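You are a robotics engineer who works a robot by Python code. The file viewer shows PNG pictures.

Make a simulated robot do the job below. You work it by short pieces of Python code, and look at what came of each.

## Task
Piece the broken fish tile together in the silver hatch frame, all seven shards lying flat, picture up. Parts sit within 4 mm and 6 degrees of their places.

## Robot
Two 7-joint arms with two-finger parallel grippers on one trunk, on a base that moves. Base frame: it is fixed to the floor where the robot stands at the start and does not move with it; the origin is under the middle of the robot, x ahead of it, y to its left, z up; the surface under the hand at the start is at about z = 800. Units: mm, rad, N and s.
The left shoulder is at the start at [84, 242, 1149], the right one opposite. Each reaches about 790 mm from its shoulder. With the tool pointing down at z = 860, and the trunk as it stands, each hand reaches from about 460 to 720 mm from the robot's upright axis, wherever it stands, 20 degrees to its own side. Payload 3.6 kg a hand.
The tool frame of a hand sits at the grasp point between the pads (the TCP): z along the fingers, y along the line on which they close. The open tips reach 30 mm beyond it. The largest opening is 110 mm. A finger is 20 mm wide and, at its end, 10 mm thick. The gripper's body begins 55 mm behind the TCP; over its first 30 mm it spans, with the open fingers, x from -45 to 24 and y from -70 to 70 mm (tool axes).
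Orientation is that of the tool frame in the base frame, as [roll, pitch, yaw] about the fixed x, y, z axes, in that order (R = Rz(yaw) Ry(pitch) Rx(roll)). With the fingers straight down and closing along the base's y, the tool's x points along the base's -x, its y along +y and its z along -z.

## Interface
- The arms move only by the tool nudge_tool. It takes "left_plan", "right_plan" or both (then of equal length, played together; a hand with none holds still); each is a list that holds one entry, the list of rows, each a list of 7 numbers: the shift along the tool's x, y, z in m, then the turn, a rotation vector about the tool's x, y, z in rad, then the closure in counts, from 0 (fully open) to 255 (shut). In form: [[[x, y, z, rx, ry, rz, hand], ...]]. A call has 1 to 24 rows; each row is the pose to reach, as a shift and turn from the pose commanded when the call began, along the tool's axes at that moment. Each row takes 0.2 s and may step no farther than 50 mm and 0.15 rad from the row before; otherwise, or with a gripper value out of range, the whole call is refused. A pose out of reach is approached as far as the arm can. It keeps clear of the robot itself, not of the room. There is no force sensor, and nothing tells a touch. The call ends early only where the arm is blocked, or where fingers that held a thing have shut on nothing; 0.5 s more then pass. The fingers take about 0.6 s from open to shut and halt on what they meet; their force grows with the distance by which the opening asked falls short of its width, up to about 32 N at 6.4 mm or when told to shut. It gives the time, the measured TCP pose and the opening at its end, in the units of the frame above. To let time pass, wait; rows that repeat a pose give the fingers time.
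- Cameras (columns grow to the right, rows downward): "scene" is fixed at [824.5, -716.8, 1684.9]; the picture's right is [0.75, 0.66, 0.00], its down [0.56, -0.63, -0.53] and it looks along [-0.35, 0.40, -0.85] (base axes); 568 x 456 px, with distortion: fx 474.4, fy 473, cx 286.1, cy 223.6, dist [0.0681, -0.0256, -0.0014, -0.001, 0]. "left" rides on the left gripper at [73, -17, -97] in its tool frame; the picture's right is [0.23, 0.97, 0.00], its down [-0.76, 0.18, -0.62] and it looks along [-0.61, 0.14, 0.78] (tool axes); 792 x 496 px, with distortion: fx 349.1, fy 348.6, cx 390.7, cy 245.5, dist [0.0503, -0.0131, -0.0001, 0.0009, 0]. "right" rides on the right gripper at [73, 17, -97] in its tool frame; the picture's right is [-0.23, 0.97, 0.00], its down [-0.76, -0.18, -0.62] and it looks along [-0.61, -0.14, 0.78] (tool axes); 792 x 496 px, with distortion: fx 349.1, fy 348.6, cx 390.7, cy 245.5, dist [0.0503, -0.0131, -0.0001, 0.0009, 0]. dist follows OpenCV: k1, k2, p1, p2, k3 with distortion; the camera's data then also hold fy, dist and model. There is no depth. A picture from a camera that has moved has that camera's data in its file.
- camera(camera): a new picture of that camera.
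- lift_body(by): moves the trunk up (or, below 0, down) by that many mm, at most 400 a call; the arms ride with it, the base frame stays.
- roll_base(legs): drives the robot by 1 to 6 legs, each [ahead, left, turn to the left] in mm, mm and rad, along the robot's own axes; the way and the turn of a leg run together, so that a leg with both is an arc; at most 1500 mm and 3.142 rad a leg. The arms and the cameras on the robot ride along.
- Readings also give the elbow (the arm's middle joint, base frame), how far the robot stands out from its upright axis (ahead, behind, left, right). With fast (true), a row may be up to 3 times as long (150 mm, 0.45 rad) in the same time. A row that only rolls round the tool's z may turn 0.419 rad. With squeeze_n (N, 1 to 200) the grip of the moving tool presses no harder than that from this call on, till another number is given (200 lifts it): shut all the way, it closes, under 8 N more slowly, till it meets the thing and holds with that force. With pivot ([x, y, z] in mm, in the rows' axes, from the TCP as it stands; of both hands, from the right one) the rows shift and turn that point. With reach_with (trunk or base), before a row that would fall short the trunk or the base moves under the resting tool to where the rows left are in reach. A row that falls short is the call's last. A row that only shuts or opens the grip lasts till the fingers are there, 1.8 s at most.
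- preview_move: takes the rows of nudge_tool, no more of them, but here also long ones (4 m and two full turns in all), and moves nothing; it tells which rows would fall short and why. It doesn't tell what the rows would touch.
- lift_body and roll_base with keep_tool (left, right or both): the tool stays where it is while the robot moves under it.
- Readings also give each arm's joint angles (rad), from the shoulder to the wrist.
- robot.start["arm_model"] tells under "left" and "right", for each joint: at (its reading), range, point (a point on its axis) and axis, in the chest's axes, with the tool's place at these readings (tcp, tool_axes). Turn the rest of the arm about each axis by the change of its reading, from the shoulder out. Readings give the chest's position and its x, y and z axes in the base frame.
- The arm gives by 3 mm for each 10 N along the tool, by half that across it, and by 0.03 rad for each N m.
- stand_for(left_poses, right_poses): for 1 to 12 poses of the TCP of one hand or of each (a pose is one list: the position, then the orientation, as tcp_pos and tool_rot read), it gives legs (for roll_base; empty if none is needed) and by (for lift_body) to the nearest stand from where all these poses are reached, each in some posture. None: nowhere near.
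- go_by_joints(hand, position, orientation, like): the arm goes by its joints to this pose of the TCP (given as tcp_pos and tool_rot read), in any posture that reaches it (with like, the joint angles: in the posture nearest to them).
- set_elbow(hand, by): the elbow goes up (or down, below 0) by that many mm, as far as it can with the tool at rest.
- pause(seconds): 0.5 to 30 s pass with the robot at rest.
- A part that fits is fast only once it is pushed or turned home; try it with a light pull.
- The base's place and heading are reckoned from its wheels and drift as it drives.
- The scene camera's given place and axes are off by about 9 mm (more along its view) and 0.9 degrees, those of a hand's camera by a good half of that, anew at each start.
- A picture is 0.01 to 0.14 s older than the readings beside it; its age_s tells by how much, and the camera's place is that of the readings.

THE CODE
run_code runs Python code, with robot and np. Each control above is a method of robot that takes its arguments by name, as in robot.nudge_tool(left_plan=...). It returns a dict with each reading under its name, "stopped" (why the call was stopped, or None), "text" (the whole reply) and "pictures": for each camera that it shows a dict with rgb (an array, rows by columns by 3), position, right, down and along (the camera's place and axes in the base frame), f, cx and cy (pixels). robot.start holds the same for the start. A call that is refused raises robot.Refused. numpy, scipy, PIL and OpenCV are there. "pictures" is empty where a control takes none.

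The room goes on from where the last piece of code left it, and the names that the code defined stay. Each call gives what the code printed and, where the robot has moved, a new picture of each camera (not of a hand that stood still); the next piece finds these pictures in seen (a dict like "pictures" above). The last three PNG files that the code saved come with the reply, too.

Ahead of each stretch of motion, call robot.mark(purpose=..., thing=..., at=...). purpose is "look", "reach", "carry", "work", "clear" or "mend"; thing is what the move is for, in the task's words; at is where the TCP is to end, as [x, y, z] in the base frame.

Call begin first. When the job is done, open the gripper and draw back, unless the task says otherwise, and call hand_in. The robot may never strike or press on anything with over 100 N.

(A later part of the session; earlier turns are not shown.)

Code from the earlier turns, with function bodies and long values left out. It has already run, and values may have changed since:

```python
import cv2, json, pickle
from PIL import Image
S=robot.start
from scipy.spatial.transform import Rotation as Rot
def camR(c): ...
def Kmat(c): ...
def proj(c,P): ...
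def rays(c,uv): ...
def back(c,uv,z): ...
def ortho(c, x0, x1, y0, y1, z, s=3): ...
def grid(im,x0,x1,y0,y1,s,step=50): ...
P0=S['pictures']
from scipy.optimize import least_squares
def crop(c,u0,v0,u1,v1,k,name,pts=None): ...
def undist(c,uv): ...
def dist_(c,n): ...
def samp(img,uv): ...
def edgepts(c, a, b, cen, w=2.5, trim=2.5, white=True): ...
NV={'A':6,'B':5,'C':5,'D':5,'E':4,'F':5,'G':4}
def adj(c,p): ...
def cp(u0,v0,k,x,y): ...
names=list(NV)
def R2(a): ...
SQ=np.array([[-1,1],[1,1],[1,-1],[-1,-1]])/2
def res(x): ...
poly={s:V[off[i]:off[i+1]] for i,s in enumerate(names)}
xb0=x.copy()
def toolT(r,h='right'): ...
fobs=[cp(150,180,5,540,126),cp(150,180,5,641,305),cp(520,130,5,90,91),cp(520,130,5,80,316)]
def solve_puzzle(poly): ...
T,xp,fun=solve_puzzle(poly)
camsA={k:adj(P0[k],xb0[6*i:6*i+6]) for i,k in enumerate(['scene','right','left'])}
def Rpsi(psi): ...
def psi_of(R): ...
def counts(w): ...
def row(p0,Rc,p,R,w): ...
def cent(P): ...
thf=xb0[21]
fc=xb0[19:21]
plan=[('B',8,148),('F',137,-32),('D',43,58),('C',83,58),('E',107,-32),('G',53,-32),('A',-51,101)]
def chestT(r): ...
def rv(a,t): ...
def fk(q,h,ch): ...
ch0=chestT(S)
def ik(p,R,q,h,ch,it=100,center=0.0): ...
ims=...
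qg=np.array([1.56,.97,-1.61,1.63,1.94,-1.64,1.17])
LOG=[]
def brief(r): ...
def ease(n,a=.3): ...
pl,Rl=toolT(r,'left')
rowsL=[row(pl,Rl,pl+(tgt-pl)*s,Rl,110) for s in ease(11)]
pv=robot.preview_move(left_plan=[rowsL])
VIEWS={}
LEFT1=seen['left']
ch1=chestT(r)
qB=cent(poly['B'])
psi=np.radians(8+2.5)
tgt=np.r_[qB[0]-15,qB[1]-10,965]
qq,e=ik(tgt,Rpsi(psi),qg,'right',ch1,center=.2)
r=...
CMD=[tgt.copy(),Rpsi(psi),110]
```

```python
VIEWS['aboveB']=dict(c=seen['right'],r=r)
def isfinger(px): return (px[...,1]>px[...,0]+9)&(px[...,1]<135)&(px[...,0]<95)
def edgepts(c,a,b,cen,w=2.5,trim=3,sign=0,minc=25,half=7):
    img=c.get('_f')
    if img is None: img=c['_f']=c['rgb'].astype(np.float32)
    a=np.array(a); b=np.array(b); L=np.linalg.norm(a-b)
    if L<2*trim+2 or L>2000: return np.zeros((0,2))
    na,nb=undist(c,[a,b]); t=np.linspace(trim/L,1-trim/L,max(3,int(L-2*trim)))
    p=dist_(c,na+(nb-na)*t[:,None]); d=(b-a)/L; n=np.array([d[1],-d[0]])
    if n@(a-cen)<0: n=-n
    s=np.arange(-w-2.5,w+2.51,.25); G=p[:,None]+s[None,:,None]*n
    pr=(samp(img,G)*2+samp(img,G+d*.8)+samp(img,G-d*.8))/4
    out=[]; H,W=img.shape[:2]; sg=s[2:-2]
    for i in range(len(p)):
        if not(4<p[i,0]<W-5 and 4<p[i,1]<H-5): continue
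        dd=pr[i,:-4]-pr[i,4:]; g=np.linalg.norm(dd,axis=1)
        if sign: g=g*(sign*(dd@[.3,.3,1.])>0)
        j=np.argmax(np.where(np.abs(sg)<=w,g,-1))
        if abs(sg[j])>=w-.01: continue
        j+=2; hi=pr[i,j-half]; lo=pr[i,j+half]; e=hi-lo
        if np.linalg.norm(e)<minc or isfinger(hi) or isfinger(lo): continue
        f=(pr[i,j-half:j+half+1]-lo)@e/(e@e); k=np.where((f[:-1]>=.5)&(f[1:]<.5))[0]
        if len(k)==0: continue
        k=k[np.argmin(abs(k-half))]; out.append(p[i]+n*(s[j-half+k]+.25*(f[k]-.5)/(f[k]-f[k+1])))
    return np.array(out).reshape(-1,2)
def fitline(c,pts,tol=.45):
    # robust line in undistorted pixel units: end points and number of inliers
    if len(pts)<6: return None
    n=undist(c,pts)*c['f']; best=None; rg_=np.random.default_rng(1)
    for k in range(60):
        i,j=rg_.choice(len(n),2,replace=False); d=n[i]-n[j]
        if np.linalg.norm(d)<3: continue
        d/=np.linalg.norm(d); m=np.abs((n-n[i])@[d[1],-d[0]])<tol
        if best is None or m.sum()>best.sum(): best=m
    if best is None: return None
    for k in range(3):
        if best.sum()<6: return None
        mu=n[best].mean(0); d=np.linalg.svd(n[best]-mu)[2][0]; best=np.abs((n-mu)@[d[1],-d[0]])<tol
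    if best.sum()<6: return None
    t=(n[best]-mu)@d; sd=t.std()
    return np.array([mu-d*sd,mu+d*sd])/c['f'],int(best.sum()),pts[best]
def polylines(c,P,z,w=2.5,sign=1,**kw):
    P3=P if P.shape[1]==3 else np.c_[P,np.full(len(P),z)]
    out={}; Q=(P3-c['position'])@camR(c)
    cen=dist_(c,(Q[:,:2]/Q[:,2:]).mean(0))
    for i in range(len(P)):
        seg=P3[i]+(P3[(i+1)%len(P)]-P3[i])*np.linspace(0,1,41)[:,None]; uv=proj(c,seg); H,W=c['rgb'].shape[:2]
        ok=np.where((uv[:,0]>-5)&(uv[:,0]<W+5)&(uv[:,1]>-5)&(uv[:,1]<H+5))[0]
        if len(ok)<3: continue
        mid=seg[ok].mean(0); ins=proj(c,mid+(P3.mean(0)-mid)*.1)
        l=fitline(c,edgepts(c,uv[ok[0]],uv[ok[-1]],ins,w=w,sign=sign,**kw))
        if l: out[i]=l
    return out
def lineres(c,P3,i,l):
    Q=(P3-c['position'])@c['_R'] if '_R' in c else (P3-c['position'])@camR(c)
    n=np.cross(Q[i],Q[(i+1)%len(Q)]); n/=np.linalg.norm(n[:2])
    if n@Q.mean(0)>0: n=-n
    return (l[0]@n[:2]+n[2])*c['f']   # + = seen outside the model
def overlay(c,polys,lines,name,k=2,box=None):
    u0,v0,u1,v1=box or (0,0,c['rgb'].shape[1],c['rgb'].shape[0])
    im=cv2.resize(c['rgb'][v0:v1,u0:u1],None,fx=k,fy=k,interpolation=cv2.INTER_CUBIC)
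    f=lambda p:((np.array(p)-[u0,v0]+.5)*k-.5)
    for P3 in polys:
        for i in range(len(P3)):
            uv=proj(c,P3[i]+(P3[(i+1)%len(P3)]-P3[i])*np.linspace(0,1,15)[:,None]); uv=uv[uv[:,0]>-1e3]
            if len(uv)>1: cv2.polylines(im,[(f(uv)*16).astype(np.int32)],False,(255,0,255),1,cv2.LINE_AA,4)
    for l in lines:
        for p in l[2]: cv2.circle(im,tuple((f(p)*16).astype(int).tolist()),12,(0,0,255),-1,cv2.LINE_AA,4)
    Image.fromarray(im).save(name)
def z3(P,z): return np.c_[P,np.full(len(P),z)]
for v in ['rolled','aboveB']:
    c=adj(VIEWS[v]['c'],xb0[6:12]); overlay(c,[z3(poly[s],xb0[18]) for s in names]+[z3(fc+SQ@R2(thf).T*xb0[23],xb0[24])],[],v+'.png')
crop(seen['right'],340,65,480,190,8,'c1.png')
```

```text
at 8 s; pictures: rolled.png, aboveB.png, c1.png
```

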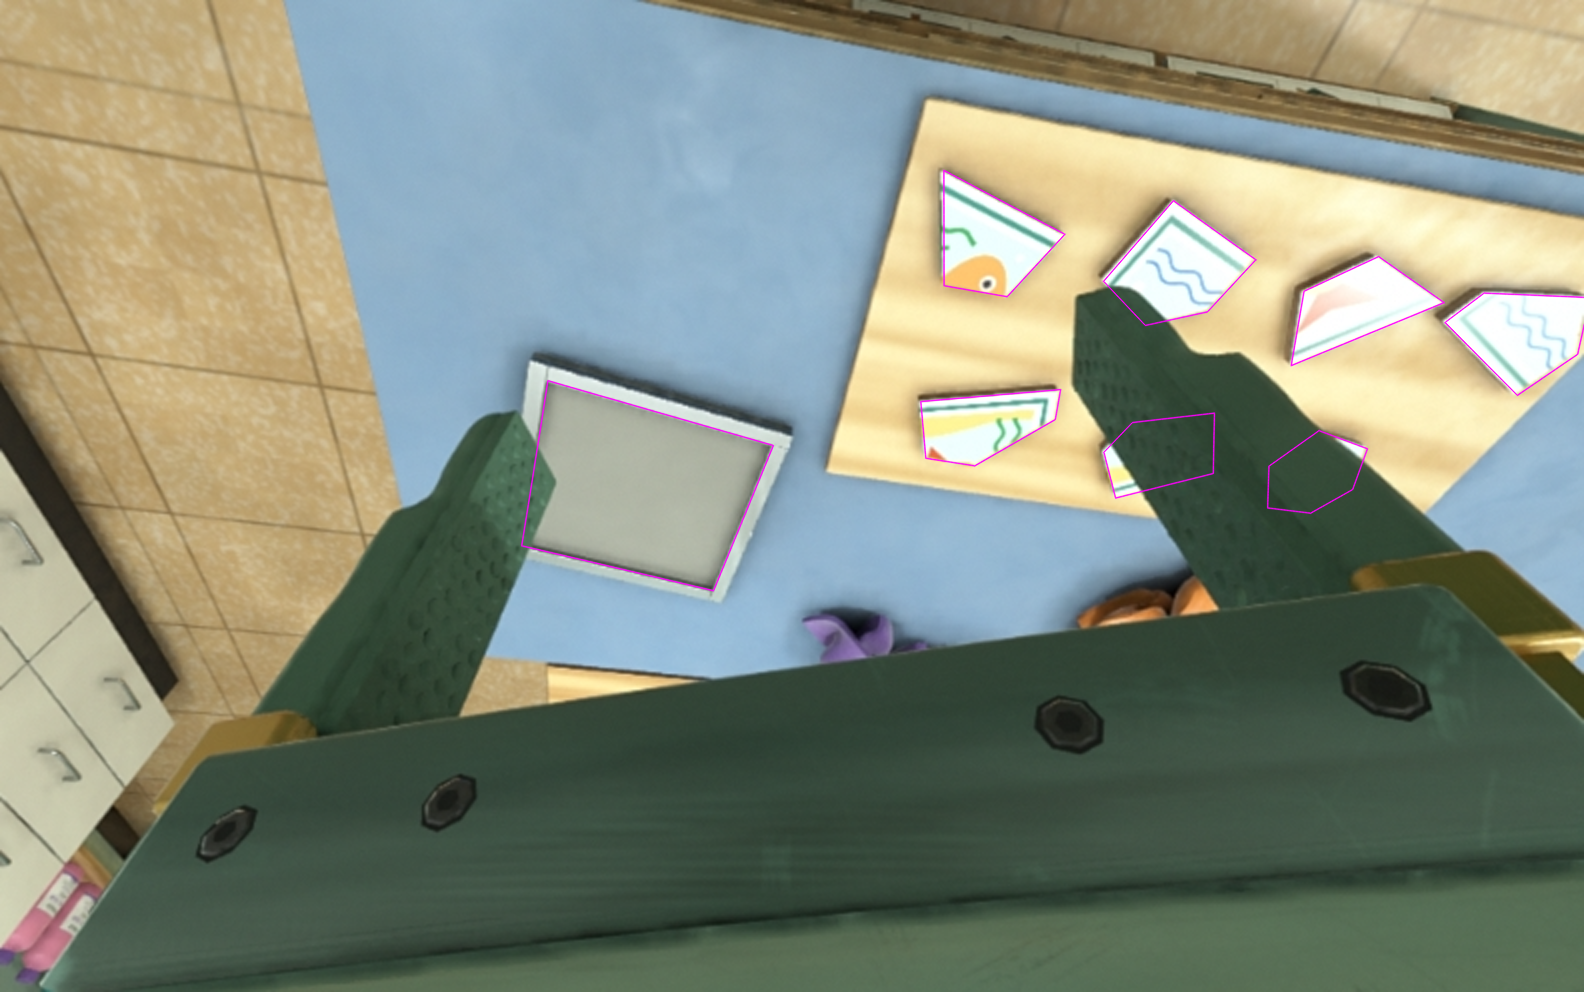

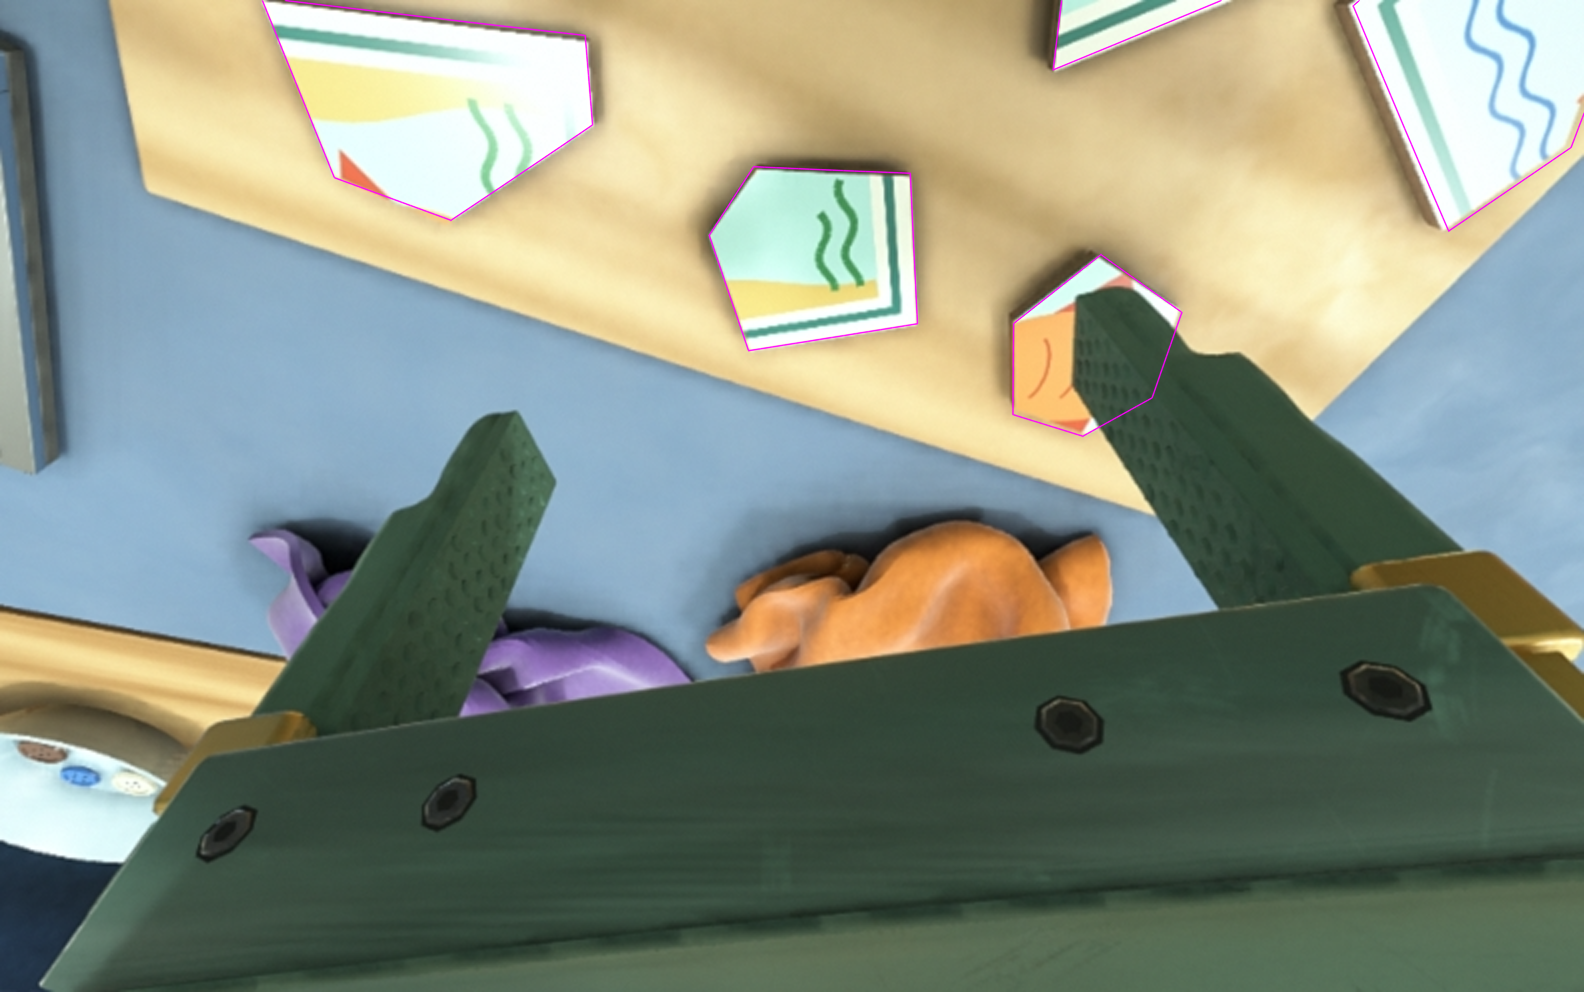

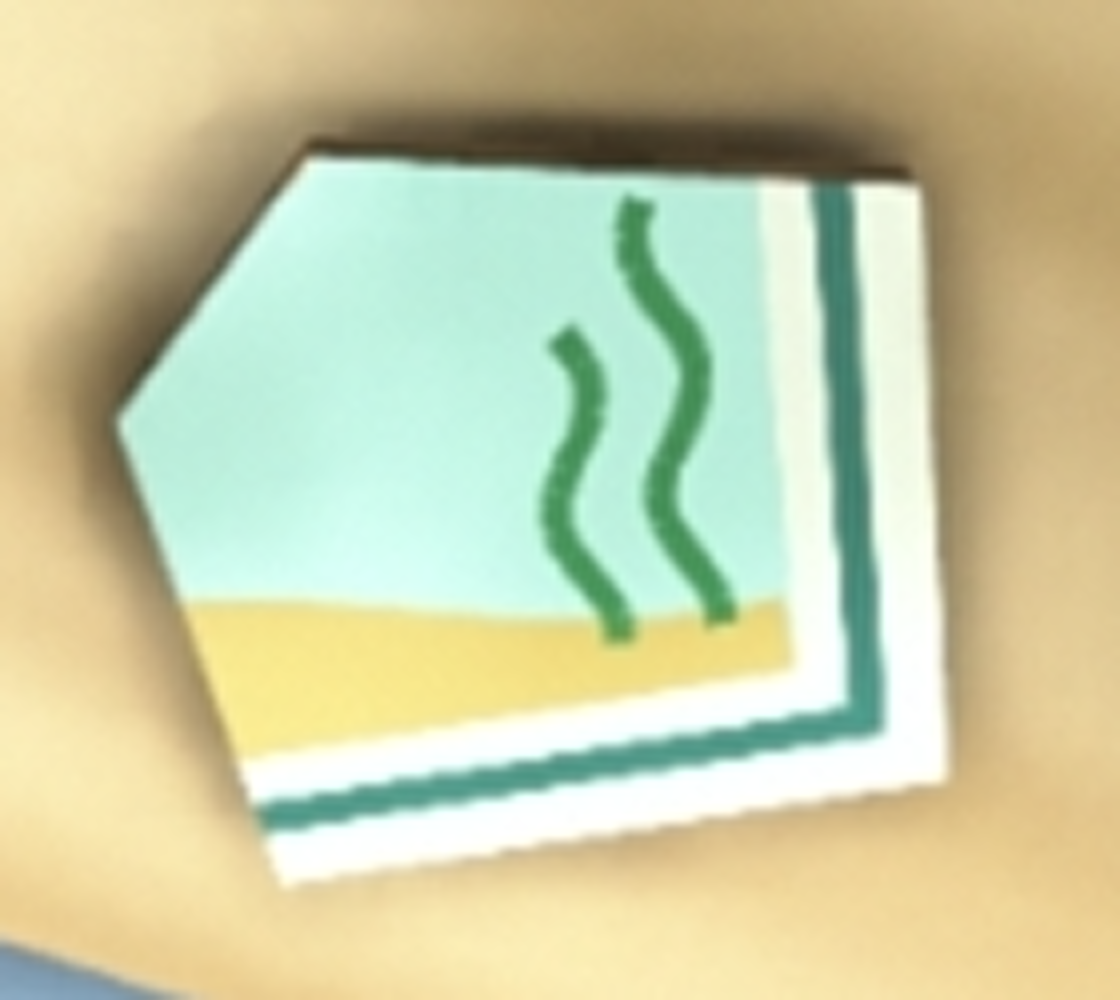

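```python
import time
from scipy.sparse import lil_matrix
VIEWS['scene0']=dict(c=P0['scene'],r=None); VIEWS['left0']=dict(c=P0['left'],r=None); VIEWS['left1']=dict(c=LEFT1,r=None)
for v,(cam,pre) in dict(start=('right',1),rolled=('right',0),aboveB=('right',0),scene0=('scene',0),left0=('left',1),left1=('left',0)).items():
    VIEWS[v].update(cam=cam,pre=pre,board=list(names),e=np.zeros(6))
M=dict(scene=xb0[:6].copy(),right=xb0[6:12].copy(),left=xb0[12:18].copy(),pre=np.zeros(3),z=np.array([xb0[18]]),fr=np.r_[xb0[19:24],xb0[24],0.],bias=np.zeros(3))
for s in names: M[s]=poly[s].ravel().copy()
CI=dict(scene=0,right=1,left=2)
def rvec(w):
    t=np.linalg.norm(w)
    return np.eye(3) if t<1e-15 else rv(w,t)
def vcam(v,M,e=None):
    V=VIEWS[v] if isinstance(v,str) else v; c=V['c']; e=V['e'] if e is None else e
    if '_R0' not in c: c['_R0']=camR(c); c['_f']=c['rgb'].astype(np.float32)
    m=M[V['cam']]; R=c['_R0']; pos=c['position']+R@m[:3]+e[:3]; R=rvec(e[3:])@R@rvec(m[3:])
    if V['pre']:
        Rz=rvec([0,0,M['pre'][2]]); pos=Rz@pos+[*M['pre'][:2],0]; R=Rz@R
    d=dict(c); d['position']=pos; d['right'],d['down'],d['along']=R.T; d['_R']=R; return d
def camR(c):
    if '_R' in c: return c['_R']
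    R=np.stack([c['right'],c['down'],c['along']],1).astype(float); u,s,vt=np.linalg.svd(R); return u@vt
def geom(k,M):
    if k in NV: return z3(M[k].reshape(-1,2),M['z'][0])
    f=M['fr']; sz=(f[3] if k=='O' else f[4])+np.array([f[6],-f[6]])/2
    return z3(f[:2]+(SQ*sz)@R2(f[2]).T,f[5])
def measure(v,w=2.5,frame=False):
    V=VIEWS[v]; c=vcam(v,M); V['L']={}
    for s in V['board']: V['L'][s]=polylines(c,geom(s,M),0,w=w)
    if frame:
        V['L']['O']=polylines(c,geom('O',M),0,w=min(w,1.5),sign=0,half=5); V['L']['I']=polylines(c,geom('I',M),0,w=min(w,1.5),sign=-1,half=5)
def BA(verbose=True):
    keys=list(M); vs=list(VIEWS); sz=[len(M[k]) for k in keys]; of=np.cumsum([0]+sz); n0=of[-1]
    def unpack(x): return {k:x[of[i]:of[i+1]] for i,k in enumerate(keys)},x[n0:].reshape(-1,6)
    cache={}
    def vres(v,m,e):
        V=VIEWS[v]; c=None; r=[]; ck=m[V['cam']].tobytes()+e.tobytes()+m['pre'].tobytes()+m['bias'].tobytes()
        for k,L in V['L'].items():
            if not L: continue
            P=geom(k,m); key=ck+P.tobytes(); got=cache.setdefault((v,k),{})
            if key not in got:
                c=c or vcam(v,m,e)
                if len(got)>400: got.clear()
                got[key]=np.concatenate([(lineres(c,P,i,l)-m['bias'][CI[V['cam']]]*(k in NV))/(.12+.5/np.sqrt(l[1])) for i,l in L.items()])
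            r.append(got[key])
        return np.concatenate(r) if r else np.zeros(0)
    def rs(x):
        m,E=unpack(x); r=[vres(v,m,E[i]) for i,v in enumerate(vs)]
        r=[np.sign(a)*np.sqrt(2*(np.sqrt(1+a*a)-1)+1e-18) for a in r]
        r+=[(E/[.6,.6,.6,.0012,.0012,.0012]).ravel(),m['scene']/[6,6,10,.009,.009,.009],m['right']/[3,3,5,.006,.006,.006],m['left']/[3,3,5,.006,.006,.006],m['pre']/[2,2,.003],m['bias']/.3]
        return np.concatenate(r)
    x0=np.r_[np.concatenate([M[k] for k in keys]),np.concatenate([VIEWS[v]['e'] for v in vs])]
    so=least_squares(rs,x0,x_scale='jac',max_nfev=12,diff_step=None,ftol=1e-4); m,E=unpack(so.x)
    sd,_=unpack(np.sqrt(np.diag(np.linalg.pinv(so.jac.T@so.jac))))
    for k in keys: M[k]=m[k].copy()
    for i,v in enumerate(vs):
        VIEWS[v]['e']=E[i].copy(); a=vres(v,m,E[i])
        if verbose: print(v,len(a),'rms %.2f'%np.sqrt(np.mean(a*a)),E[i]*[1,1,1,1e3,1e3,1e3])
    u=np.array([1,1,1,1e3,1e3,1e3])
    print('right',M['right']*u,'+-',sd['right']*u); print('z',M['z'],sd['z'],'frame',M['fr'],'%.2f deg'%np.degrees(M['fr'][2]),sd['fr'],'bias',M['bias'],'pre',M['pre'])
t0=time.time()
for it in range(2):
    for v in VIEWS: measure(v,w=[3,1.75][it] if VIEWS[v]['cam']!='scene' else 1.5,frame=v in('start','rolled','scene0'))
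    BA(it==1)
print(time.time()-t0)
poly={s:M[s].reshape(-1,2) for s in names}
T,xp,fun=solve_puzzle(poly); print(xp[21:],np.abs(fun).max(),np.degrees(xp[2:21:3])); print(fun[:48].reshape(-1,4)[:,:2].T, fun[48:])
```

```text
right [-1.87  0.09  2.14  1.21  3.41 -3.76] +- [2.07 2.11 3.06 1.64 1.71 1.94]
z [819.19] [2.97] frame [ 521.   -577.62   -0.55  174.99  152.88  815.89   -0.39] -31.79 deg [2.76 2.47 0.   0.51 0.43 3.   0.3 ] bias [0.16 0.12 0.22] pre [ 0.46 -0.36  0.  ]
start 68 rms 0.51 [-0.41 -0.16 -0.37 -1.52  0.94  0.36]
rolled 62 rms 0.50 [0.16 0.19 0.12 0.02 0.09 0.57]
aboveB 38 rms 0.41 [ 0.26 -0.06  0.23  1.67 -0.71 -0.73]
scene0 68 rms 0.68 [-0.05  0.01  0.06 -0.06  0.13 -0.33]
left0 54 rms 0.34 [ 0.46  0.14 -0.33  0.89  0.07  0.22]
left1 24 rms 0.76 [-0.43 -0.12  0.29 -0.77 -0.17 -0.39]
right [-1.93  0.04  2.02  1.24  3.24 -3.67] +- [2.07 2.11 3.06 1.64 1.66 1.91]
z [819.22] [2.96] frame [ 520.83 -577.73   -0.56  175.02  152.9   815.9    -0.44] -31.80 deg [2.74 2.48 0.   0.5  0.43 2.98 0.3 ] bias [0.18 0.13 0.23] pre [ 0.56 -0.24  0.  ]
3.9599485397338867
[ 0.7  75.61] 1.2805668259592826 [-177.66 -187.49    7.41   47.67 -107.45 -137.38  -52.52]
[[ 0.75  0.14 -0.01  0.45  0.69 -0.06 -0.49 -0.13 -0.02 -0.18 -0.34 -0.45]
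 [ 0.46 -0.11  0.04  0.32  0.09 -0.13 -0.29 -0.2  -0.01 -0.23 -0.11 -0.18]] [ 0.24  0.    0.53  0.25 -0.11 -0.46 -0.08 -0.3   0.39 -0.07  0.24  0.16 -0.11  0.05 -0.09 -0.18 -0.15 -0.02 -0.01 -0.26]
at 8 s; pictures: none, as the robot has not moved
```

```python
def run(path,**kw):
    # path: list of (position, R, opening) in the base frame
    global CMD,r
    rows=[row(CMD[0],CMD[1],p,R,w) for p,R,w in path]
    r=robot.nudge_tool(right_plan=[rows],**kw); brief(r)
    CMD=[np.array(path[-1][0],float),path[-1][1],path[-1][2]]
    p,R=toolT(r); print('  read-cmd',p-CMD[0],Rot.from_matrix(R@CMD[1].T).as_rotvec()*1e3,list(r['pictures']))
    if r['stopped']: print(r['text'])
    LOG.append((CMD,r)); return r
def line(p,R,w,n=None,v=35):
    p=np.array(p,float); dr=Rot.from_matrix(R@CMD[1].T).as_rotvec()
    n=n or max(2,int(np.ceil(np.linalg.norm(p-CMD[0])/v/.7)),int(np.ceil(np.linalg.norm(dr)/.14/.7)))
    return [(CMD[0]+(p-CMD[0])*s,rvec(dr*s)@CMD[1],CMD[2]+(w-CMD[2])*s) for s in ease(n)]
def outn(P,i):
    e=P[(i+1)%len(P)]-P[i]; e=e/np.linalg.norm(e); n=np.array([e[1],-e[0]]); return n if n@(P[i]-P.mean(0))>0 else -n
def extent(P,n,t0,hw=10):
    e=np.array([-n[1],n[0]]); Q=np.vstack([P[i]+(P[(i+1)%len(P)]-P[i])*np.linspace(0,1,400)[:,None] for i in range(len(P))])
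    d=Q[np.abs(Q@e-t0)<=hw]@n; return d.min(),d.max()
GR=dict(B=('ee',4,1),F=('ee',3,0),E=('ee',0,2),A=('ee',2,5),C=('ev',4,2),D=('ev',0,3),G=('ev',3,2))
def grasp(s,P,psi0):
    kind,i,j=GR[s]; n=outn(P,i)
    if kind=='ee':
        m=outn(P,j); wide=-(n+m); n=n-m; n/=np.linalg.norm(n); e=np.array([-n[1],n[0]]); t0=cent(P)@e-np.sign(wide@e)*4
        lo=max(min(P[k]@e,P[(k+1)%len(P)]@e) for k in(i,j)); hi=min(max(P[k]@e,P[(k+1)%len(P)]@e) for k in(i,j))
        print('  wedge %.1f deg, overlap'%np.degrees(np.linalg.norm(wide)),lo-t0,hi-t0,'wide side',np.sign(wide@e))
    else:
        e=np.array([-n[1],n[0]]); t0=P[j]@e; t0+=np.clip(cent(P)@e-t0,-2,2)
    a,b=extent(P,n,t0); c=e*t0+n*(a+b)/2; psi=np.arctan2(e[1],e[0]); psi+=np.round((psi0-psi)/np.pi)*np.pi
    return c,psi,b-a
for s,a,b in plan:
    g=grasp(s,poly[s],np.radians(a)); print(s,g[0],np.degrees(g[1]),g[2])
gc,gpsi,gw=grasp('B',poly['B'],np.radians(8))
robot.mark(purpose='reach',thing='shard of the fish tile: corner with sand and weed',at=[*gc.tolist(),843])
run(line([*gc,872],Rpsi(gpsi),gw+16,v=30))
def addview(name,board,pic=None,rr=None):
    VIEWS[name]=dict(c=dict(pic or r['pictures']['right']),r=rr or r,cam='right',pre=0,board=list(board),e=np.zeros(6),L={},cmd=list(CMD))
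```

```text
wedge 6.9 deg, overlap -22.736535340396244 22.194435308030677 wide side 1.0
B [ 564.32 -216.57] 10.636454399787937 66.75718282747704
  wedge 4.9 deg, overlap -20.281565182935424 12.947778273480367 wide side 1.0
F [ 426.06 -219.03] 139.7479843203295 66.26828180398543
D [514.07 -18.35] 42.27031361965636 52.11844100895888
C [ 513.6  -333.85] 82.36791400716768 53.951147644798084
  wedge 3.3 deg, overlap -19.374843610391054 16.988315914547258 wide side 1.0
E [ 474.39 -125.85] 108.89182790095536 49.3897626332988
G [ 387.13 -332.82] 52.18873333969893 50.538154761107194
  wedge 3.8 deg, overlap -11.851266232037801 8.645030683726873 wide side -1.0
A [ 603.11 -117.92] -49.64770067730962 64.65912647006019
  wedge 6.9 deg, overlap -22.736535340396244 22.194435308030677 wide side 1.0
t 9.8 stop None tcp [ 564.7 -216.9  872.6] psi 10.46 tilt [-2.26  1.2 ] w 81.8 q [1.593, 0.489, -1.613, 1.496, 1.976, -1.738, 1.368] chest [85.4, -82.7, 1152.0] base [20.6, -83.7, -0.003]
  read-cmd [ 0.38 -0.33  0.6 ] [ 1.2   2.26 -3.05] []
at 10 s; pictures: scene, right
```

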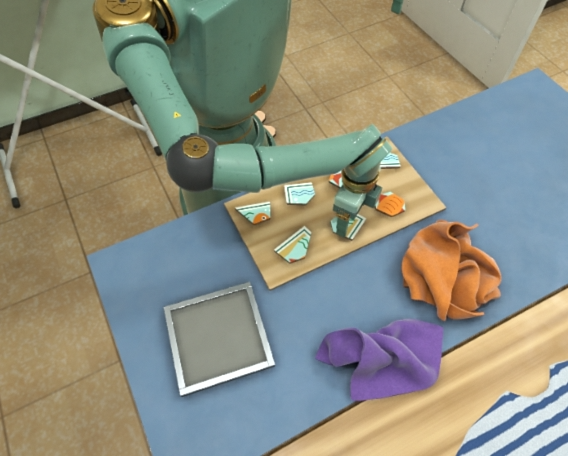

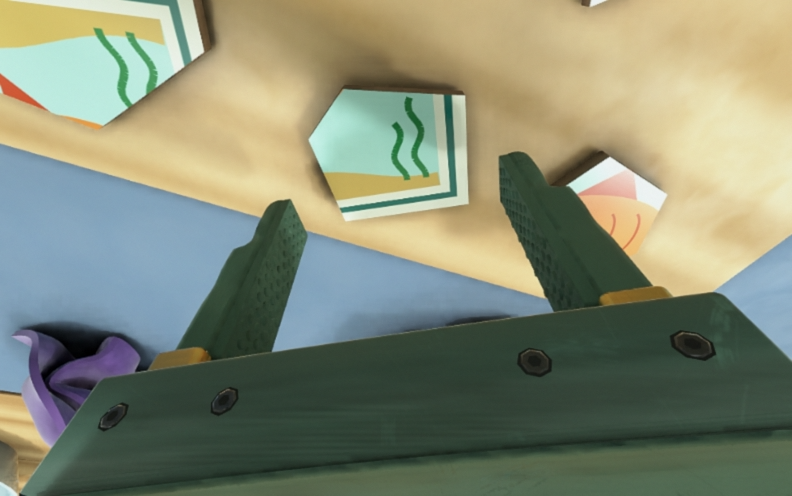

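```python
def addview(name,board):
    VIEWS[name]=dict(c=dict(seen['right']),r=r,cam='right',pre=0,board=list(board),e=np.zeros(6),L={},cmd=list(CMD))
addview('hovB',names)
measure('hovB',w=4); BA(False); measure('hovB',w=2); BA()
def show(v,name,k=2,box=None,extra=[]):
    V=VIEWS[v]; overlay(vcam(v,M),[geom(s,M) for s in V['L']]+extra,[l for L in V['L'].values() for l in L.values()],name,k,box)
show('hovB','o.png')
c=seen['right']
def tilecrops(c,boxes,k,name):
    ims=[cv2.resize(c['rgb'][b[1]:b[3],b[0]:b[2]],None,fx=k,fy=k,interpolation=cv2.INTER_CUBIC) for b in boxes]
    Image.fromarray(np.hstack(ims)).save(name)
tilecrops(c,[(250,185,320,265),(480,135,550,215)],10,'c1.png')
tilecrops(c,[(160,0,230,80),(550,135,620,215)],10,'c2.png')
```

```text
right [-1.88 -0.09  2.04  1.14  3.6  -3.81] +- [2.04 2.09 3.04 1.49 1.55 1.8 ]
z [819.19] [2.9] frame [ 520.82 -577.57   -0.56  175.    152.89  815.86   -0.43] -31.81 deg [2.72 2.36 0.   0.44 0.37 2.93 0.29] bias [0.19 0.16 0.25] pre [ 0.64 -0.21  0.  ]
start 68 rms 0.53 [-0.38 -0.14 -0.35 -1.46  0.92  0.25]
rolled 62 rms 0.49 [0.2  0.19 0.12 0.07 0.06 0.22]
aboveB 38 rms 0.37 [ 0.38  0.    0.3   1.74 -0.62 -1.26]
scene0 68 rms 0.69 [-0.05  0.01  0.06 -0.05  0.13 -0.34]
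left0 54 rms 0.37 [ 0.44  0.12 -0.35  0.93  0.09  0.27]
left1 24 rms 0.76 [-0.41 -0.1   0.31 -0.8  -0.19 -0.44]
hovB 22 rms 0.23 [-0.18 -0.09 -0.1  -0.18 -0.05  1.  ]
right [-1.88 -0.09  2.04  1.15  3.61 -3.81] +- [2.04 2.09 3.04 1.49 1.55 1.8 ]
z [819.19] [2.9] frame [ 520.82 -577.57   -0.56  175.    152.89  815.85   -0.44] -31.81 deg [2.72 2.36 0.   0.44 0.37 2.93 0.29] bias [0.19 0.16 0.25] pre [ 0.64 -0.21  0.  ]
at 10 s; pictures: o.png, c1.png, c2.png
```

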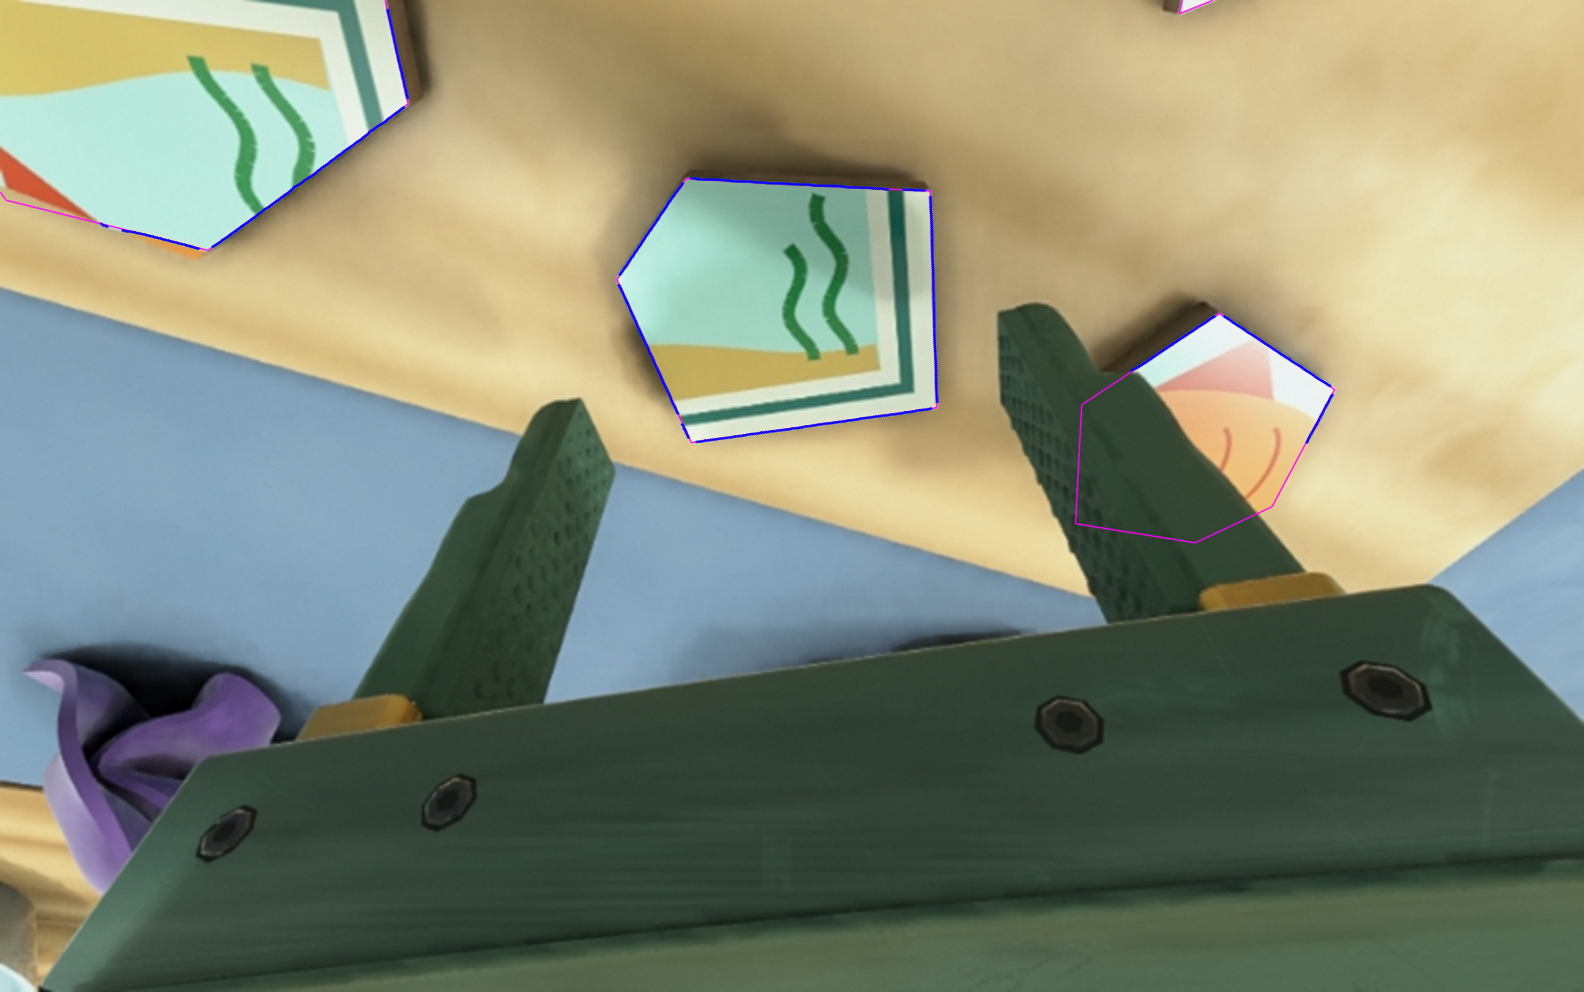

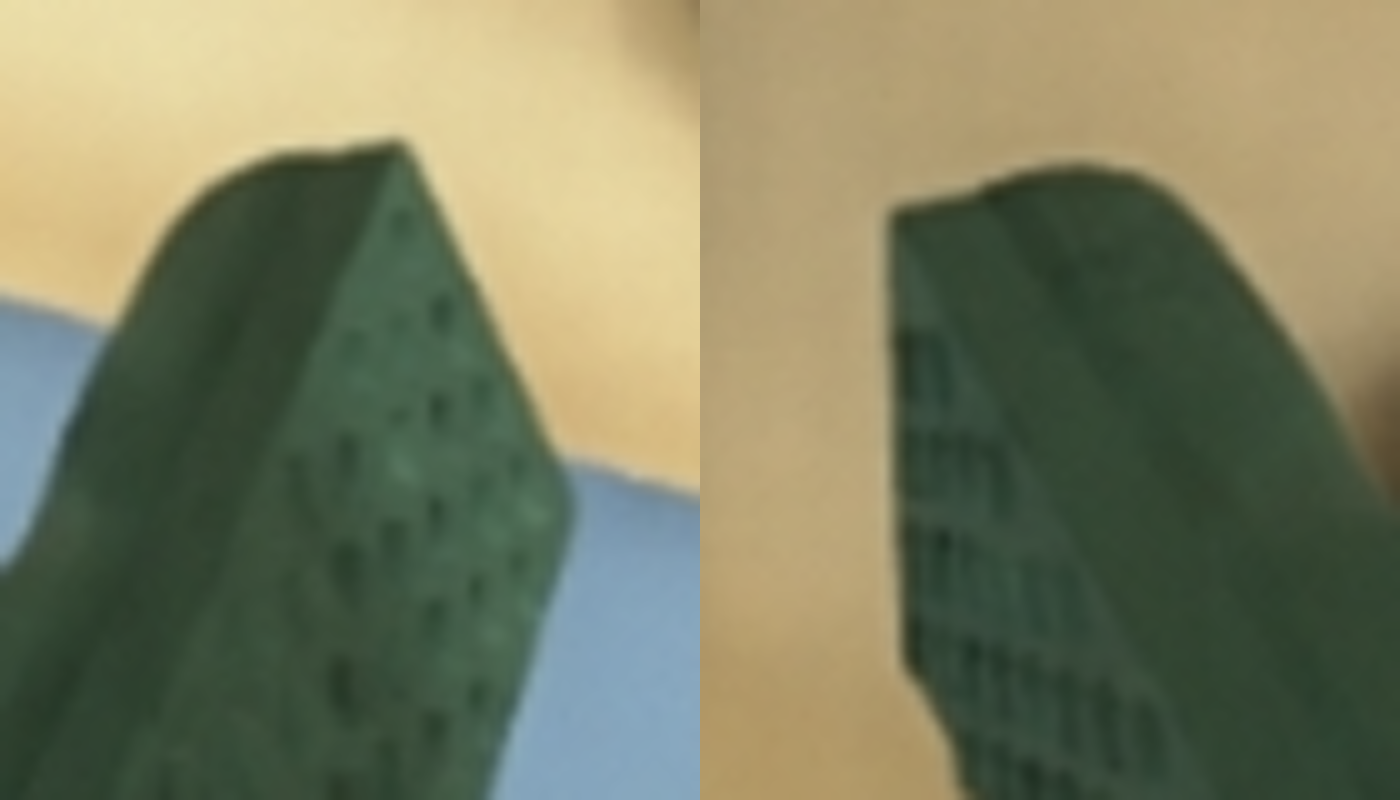

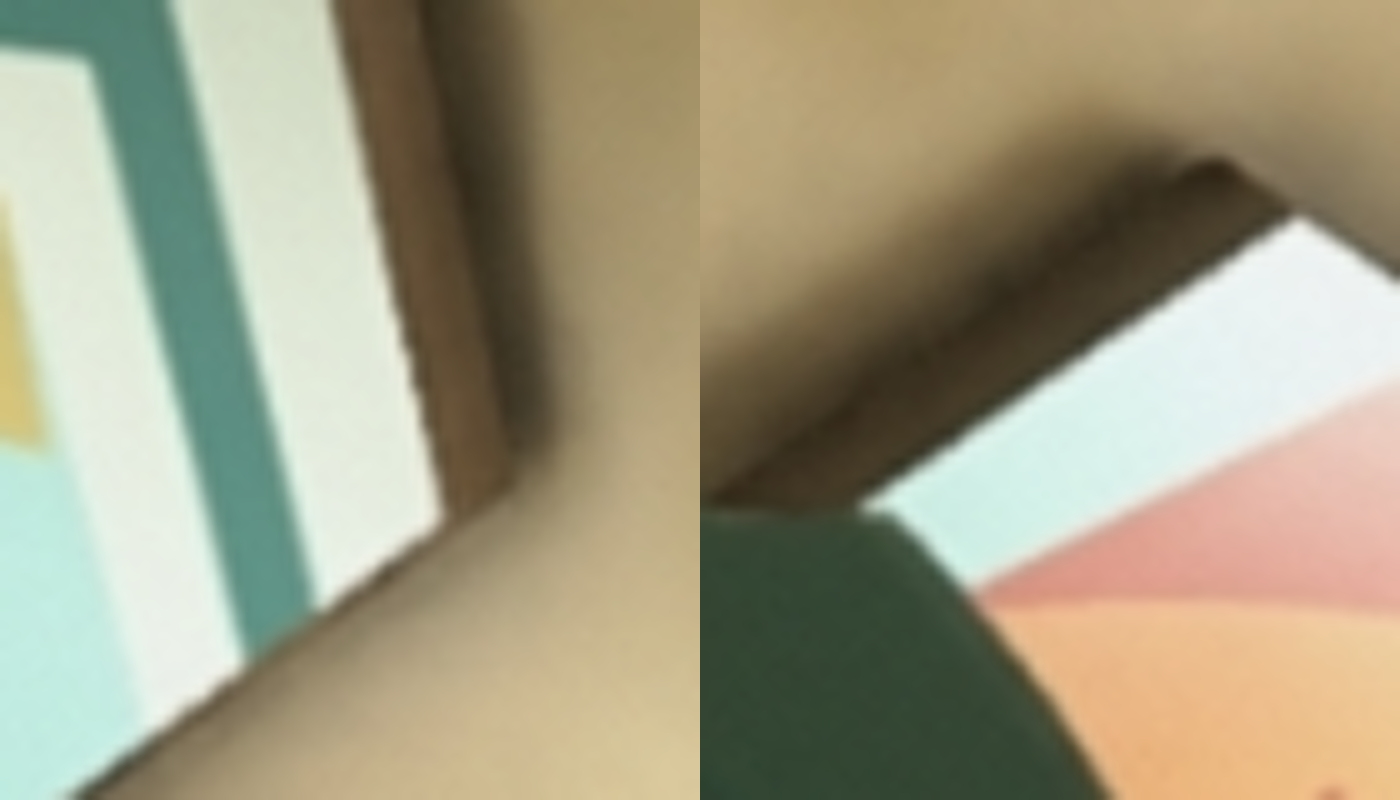

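```python
CT0=np.mean([toolT(V['r'])[1].T@(V['c']['position']-toolT(V['r'])[0]) for V in VIEWS.values() if V['cam']=='right'],0)
CR0=Rot.from_matrix([toolT(V['r'])[1].T@V['c']['_R0'] for V in VIEWS.values() if V['cam']=='right']).mean().as_matrix()
print(CT0)
def tcam(pic=None):
    d=dict(pic or seen['right']); m=M['right']; d['position']=CT0+CR0@m[:3]; d['_R']=CR0@rvec(m[3:]); d['_f']=d['rgb'].astype(np.float32); return d
FO=[(109.8,fobs),(81.8,[cp(250,185,10,406,136),cp(250,185,10,580,502),cp(480,135,10,188,208),cp(480,135,10,203,663)])]
ct=tcam()
def fcorn(x,w): return np.array([[x[0]+sx*x[3],x[1]+sy*(w/2+x[4]),x[2]] for sy in(-1,1) for sx in(1,-1)])
for pr in (10,.01):
    so=least_squares(lambda x:np.r_[np.concatenate([(proj(ct,fcorn(x,w))-np.array(o)).ravel() for w,o in FO])/.25,x[4]/pr],[0,0,30,10,0.])
    print(so.x,np.sqrt(np.diag(np.linalg.inv(so.jac.T@so.jac))),so.fun*.25)
c=vcam('hovB',M)
def drop(c,top,bot,z):
    P=back(c,top,z)[0]; hs=np.arange(0,20,.05); e=np.linalg.norm(proj(c,P-hs[:,None]*[0,0,1])-bot,axis=1); return hs[e.argmin()],e.min()
print('thick',drop(c,cp(160,0,10,445,520),cp(160,0,10,517,480),M['z'][0]),drop(c,cp(550,135,10,602,213),cp(550,135,10,520,153),M['z'][0]))
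def wallprof(v,k,i,lo=.15,hi=.85):
    c=vcam(v,M); P=geom(k,M); seg=P[i]+(P[(i+1)%len(P)]-P[i])*np.linspace(lo,hi,60)[:,None]; hs=np.arange(-3,20,1.)
    uv=proj(c,seg[None]-hs[:,None,None]*[0,0,1]); return samp(c['_f'],uv).mean(1).mean(1).round().astype(int)
print(np.arange(-3,20))
for a in [('hovB','C',0,.5,.9),('hovB','B',3),('aboveB','D',0),('start','C',4),('start','I',1,.05,.45),('rolled','I',1,.05,.8),('rolled','O',3),('scene0','O',1)]: print(wallprof(*a),a)
crop(VIEWS['rolled']['c'],250,165,410,315,8,'c1.png'); crop(VIEWS['aboveB']['c'],0,0,110,250,5,'c2.png')
```

```text
[ 72.2   16.91 -97.7 ]
[-1.11 -0.01 27.47  9.72  0.62] [0.37 0.08 0.62 0.06 0.25] [ 0.34  0.11  0.1   0.68 -0.03 -0.64  0.11 -0.15 -0.14  0.34  0.1   0.98 -0.23  0.19 -0.22 -1.32  0.02]
[-0.21  0.17 25.94  9.59  0.  ] [0.06 0.04 0.1  0.04 0.01] [ 0.17  0.14 -0.05  0.7   0.18 -0.68  0.3  -0.19  0.1   0.3   0.32  0.94 -0.51  0.25 -0.47 -1.27  0.03]
thick (np.float64(7.0), np.float64(0.6011018241664163)) (np.float64(7.25), np.float64(0.7676628324299937))
[-3 -2 -1  0  1  2  3  4  5  6  7  8  9 10 11 12 13 14 15 16 17 18 19]
[224 224 222 163  86  77  76  72  69  66  56  48  51  56  63  74  89 103 115 123 130 134 137] ('hovB', 'C', 0, 0.5, 0.9)
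[145 144 135 108  78  63  60  61  60  58  54  52  51  52  54  56  59  61  64  67  70  72  75] ('hovB', 'B', 3)
[253 253 244 200 141 118 114 111 107 102 101 109 118 123 129 137 146 154 161 168 173 177 180] ('aboveB', 'D', 0)
[248 239 216 180 140 108  86  77  77  87 103 122 140 153 160 165 170 174 178 183 187 191 195] ('start', 'C', 4)
[201 200 187 156 120  94  84  91 107 125 136 142 145 147 149 153 156 159 162 164 166 167 168] ('start', 'I', 1, 0.05, 0.45)
[199 197 183 152 118  96  88  96 113 129 139 145 147 149 152 155 159 162 165 168 170 171 172] ('rolled', 'I', 1, 0.05, 0.8)
[227 221 204 174 137 104  81  69  66  67  67  67  66  66  68  73  78  83  89  95 102 108 114] ('rolled', 'O', 3)
[229 217 203 188 171 155 138 124 110  99  90  83  78  76  76  77  79  82  85  88  91  93  96] ('scene0', 'O', 1)
at 10 s; pictures: c1.png, c2.png
```

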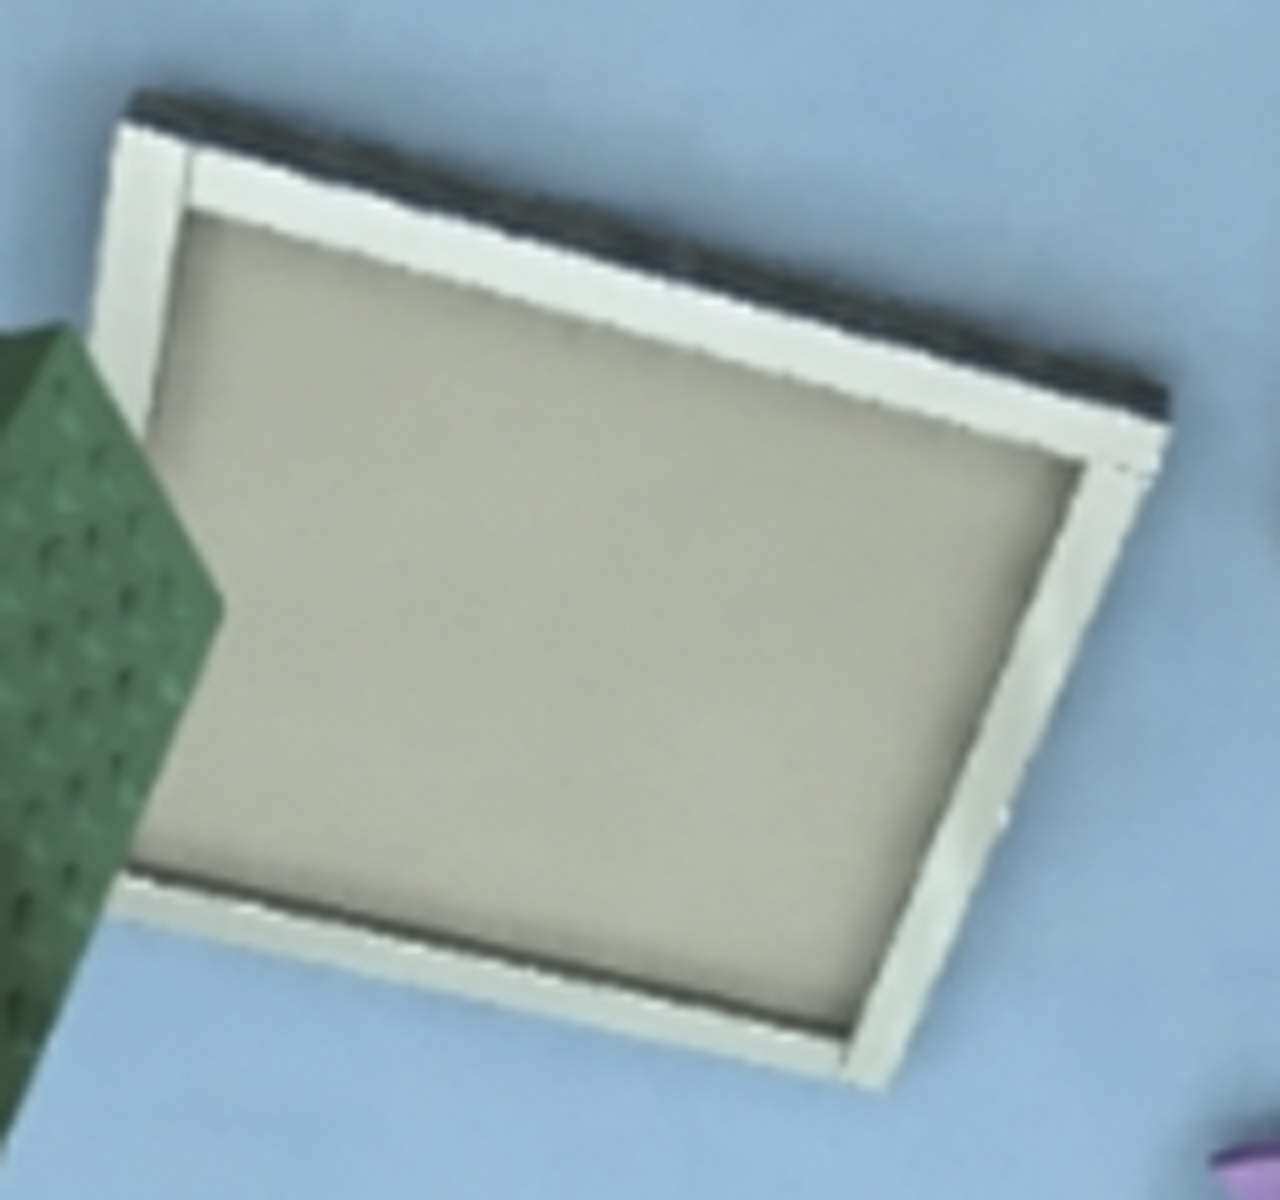

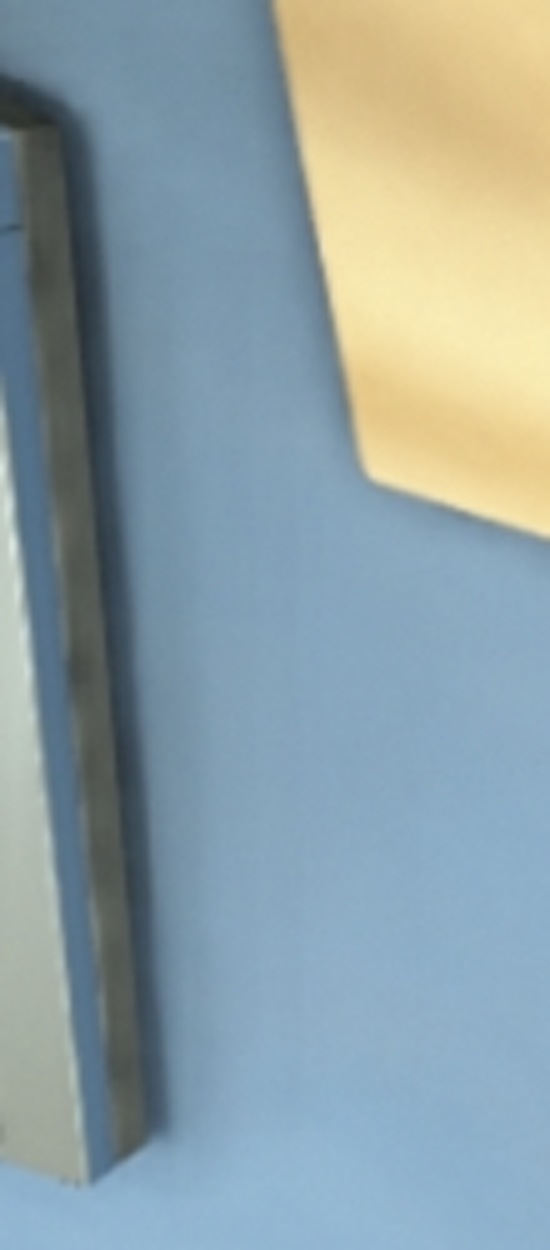

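```python
TIPc=(np.array([-0.9,0,27.3])-ct['position'])@ct['_R']   # middle between the tips, in the camera's axes
def TIP():
    m=M['right']; return CT0+CR0@m[:3]+CR0@rvec(m[3:])@TIPc
def vtool(v):
    c=vcam(v,M); m=M['right']; R=c['_R']@(CR0@rvec(m[3:])).T; return c['position']-R@(CT0+CR0@m[:3]),R
def wrap(a): return (a+np.pi)%(2*np.pi)-np.pi
NAME=dict(B='corner with sand and weed',C='long corner with sand and weed',D='long corner with waves',F='corner with waves',E='tail',G='head',A='body')
def thing(s): return 'shard of the fish tile: '+NAME[s]
def pick(s,v,depth=3.6,sq=14):
    p,R=vtool(v); gc,gpsi,gw=grasp(s,M[s].reshape(-1,2),psi_of(R))
    dpsi=wrap(gpsi-psi_of(R)); Rn=rvec([0,0,dpsi])@R
    d=np.r_[gc,M['z'][0]-depth]-Rn@TIP()-p; print('shift',d,np.degrees(dpsi),'width',gw)
    tp=CMD[0]+d; Rc=rvec([0,0,dpsi])@CMD[1]; w=CMD[2]
    robot.mark(purpose='reach',thing=thing(s),at=tp.tolist())
    path=[(CMD[0]+d*[a,a,b],rvec([0,0,dpsi*a])@CMD[1],w) for a,b in((.5,.25),(1,.65),(1,.92),(1,1))]+[(tp,Rc,0)]
    run(path,squeeze_n=sq)
pick('B','hovB')
```

```text
wedge 6.9 deg, overlap -22.65348208768944 22.11679507769577 wide side 1.0
shift [ -0.71   0.39 -29.39] 0.13547776389775584 width 66.73922819111192
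t 12.2 stop None tcp [ 565.1 -216.2  841.8] psi 10.92 tilt [-8.16  0.05] w 66.0 q [1.536, 0.475, -1.618, 1.461, 1.911, -1.691, 1.328] chest [85.4, -82.7, 1152.0] base [20.6, -83.7, -0.003]
  read-cmd [ 1.49 -0.02 -0.81] [0.06 8.16 2.58] []
at 12 s; pictures: scene, right
```

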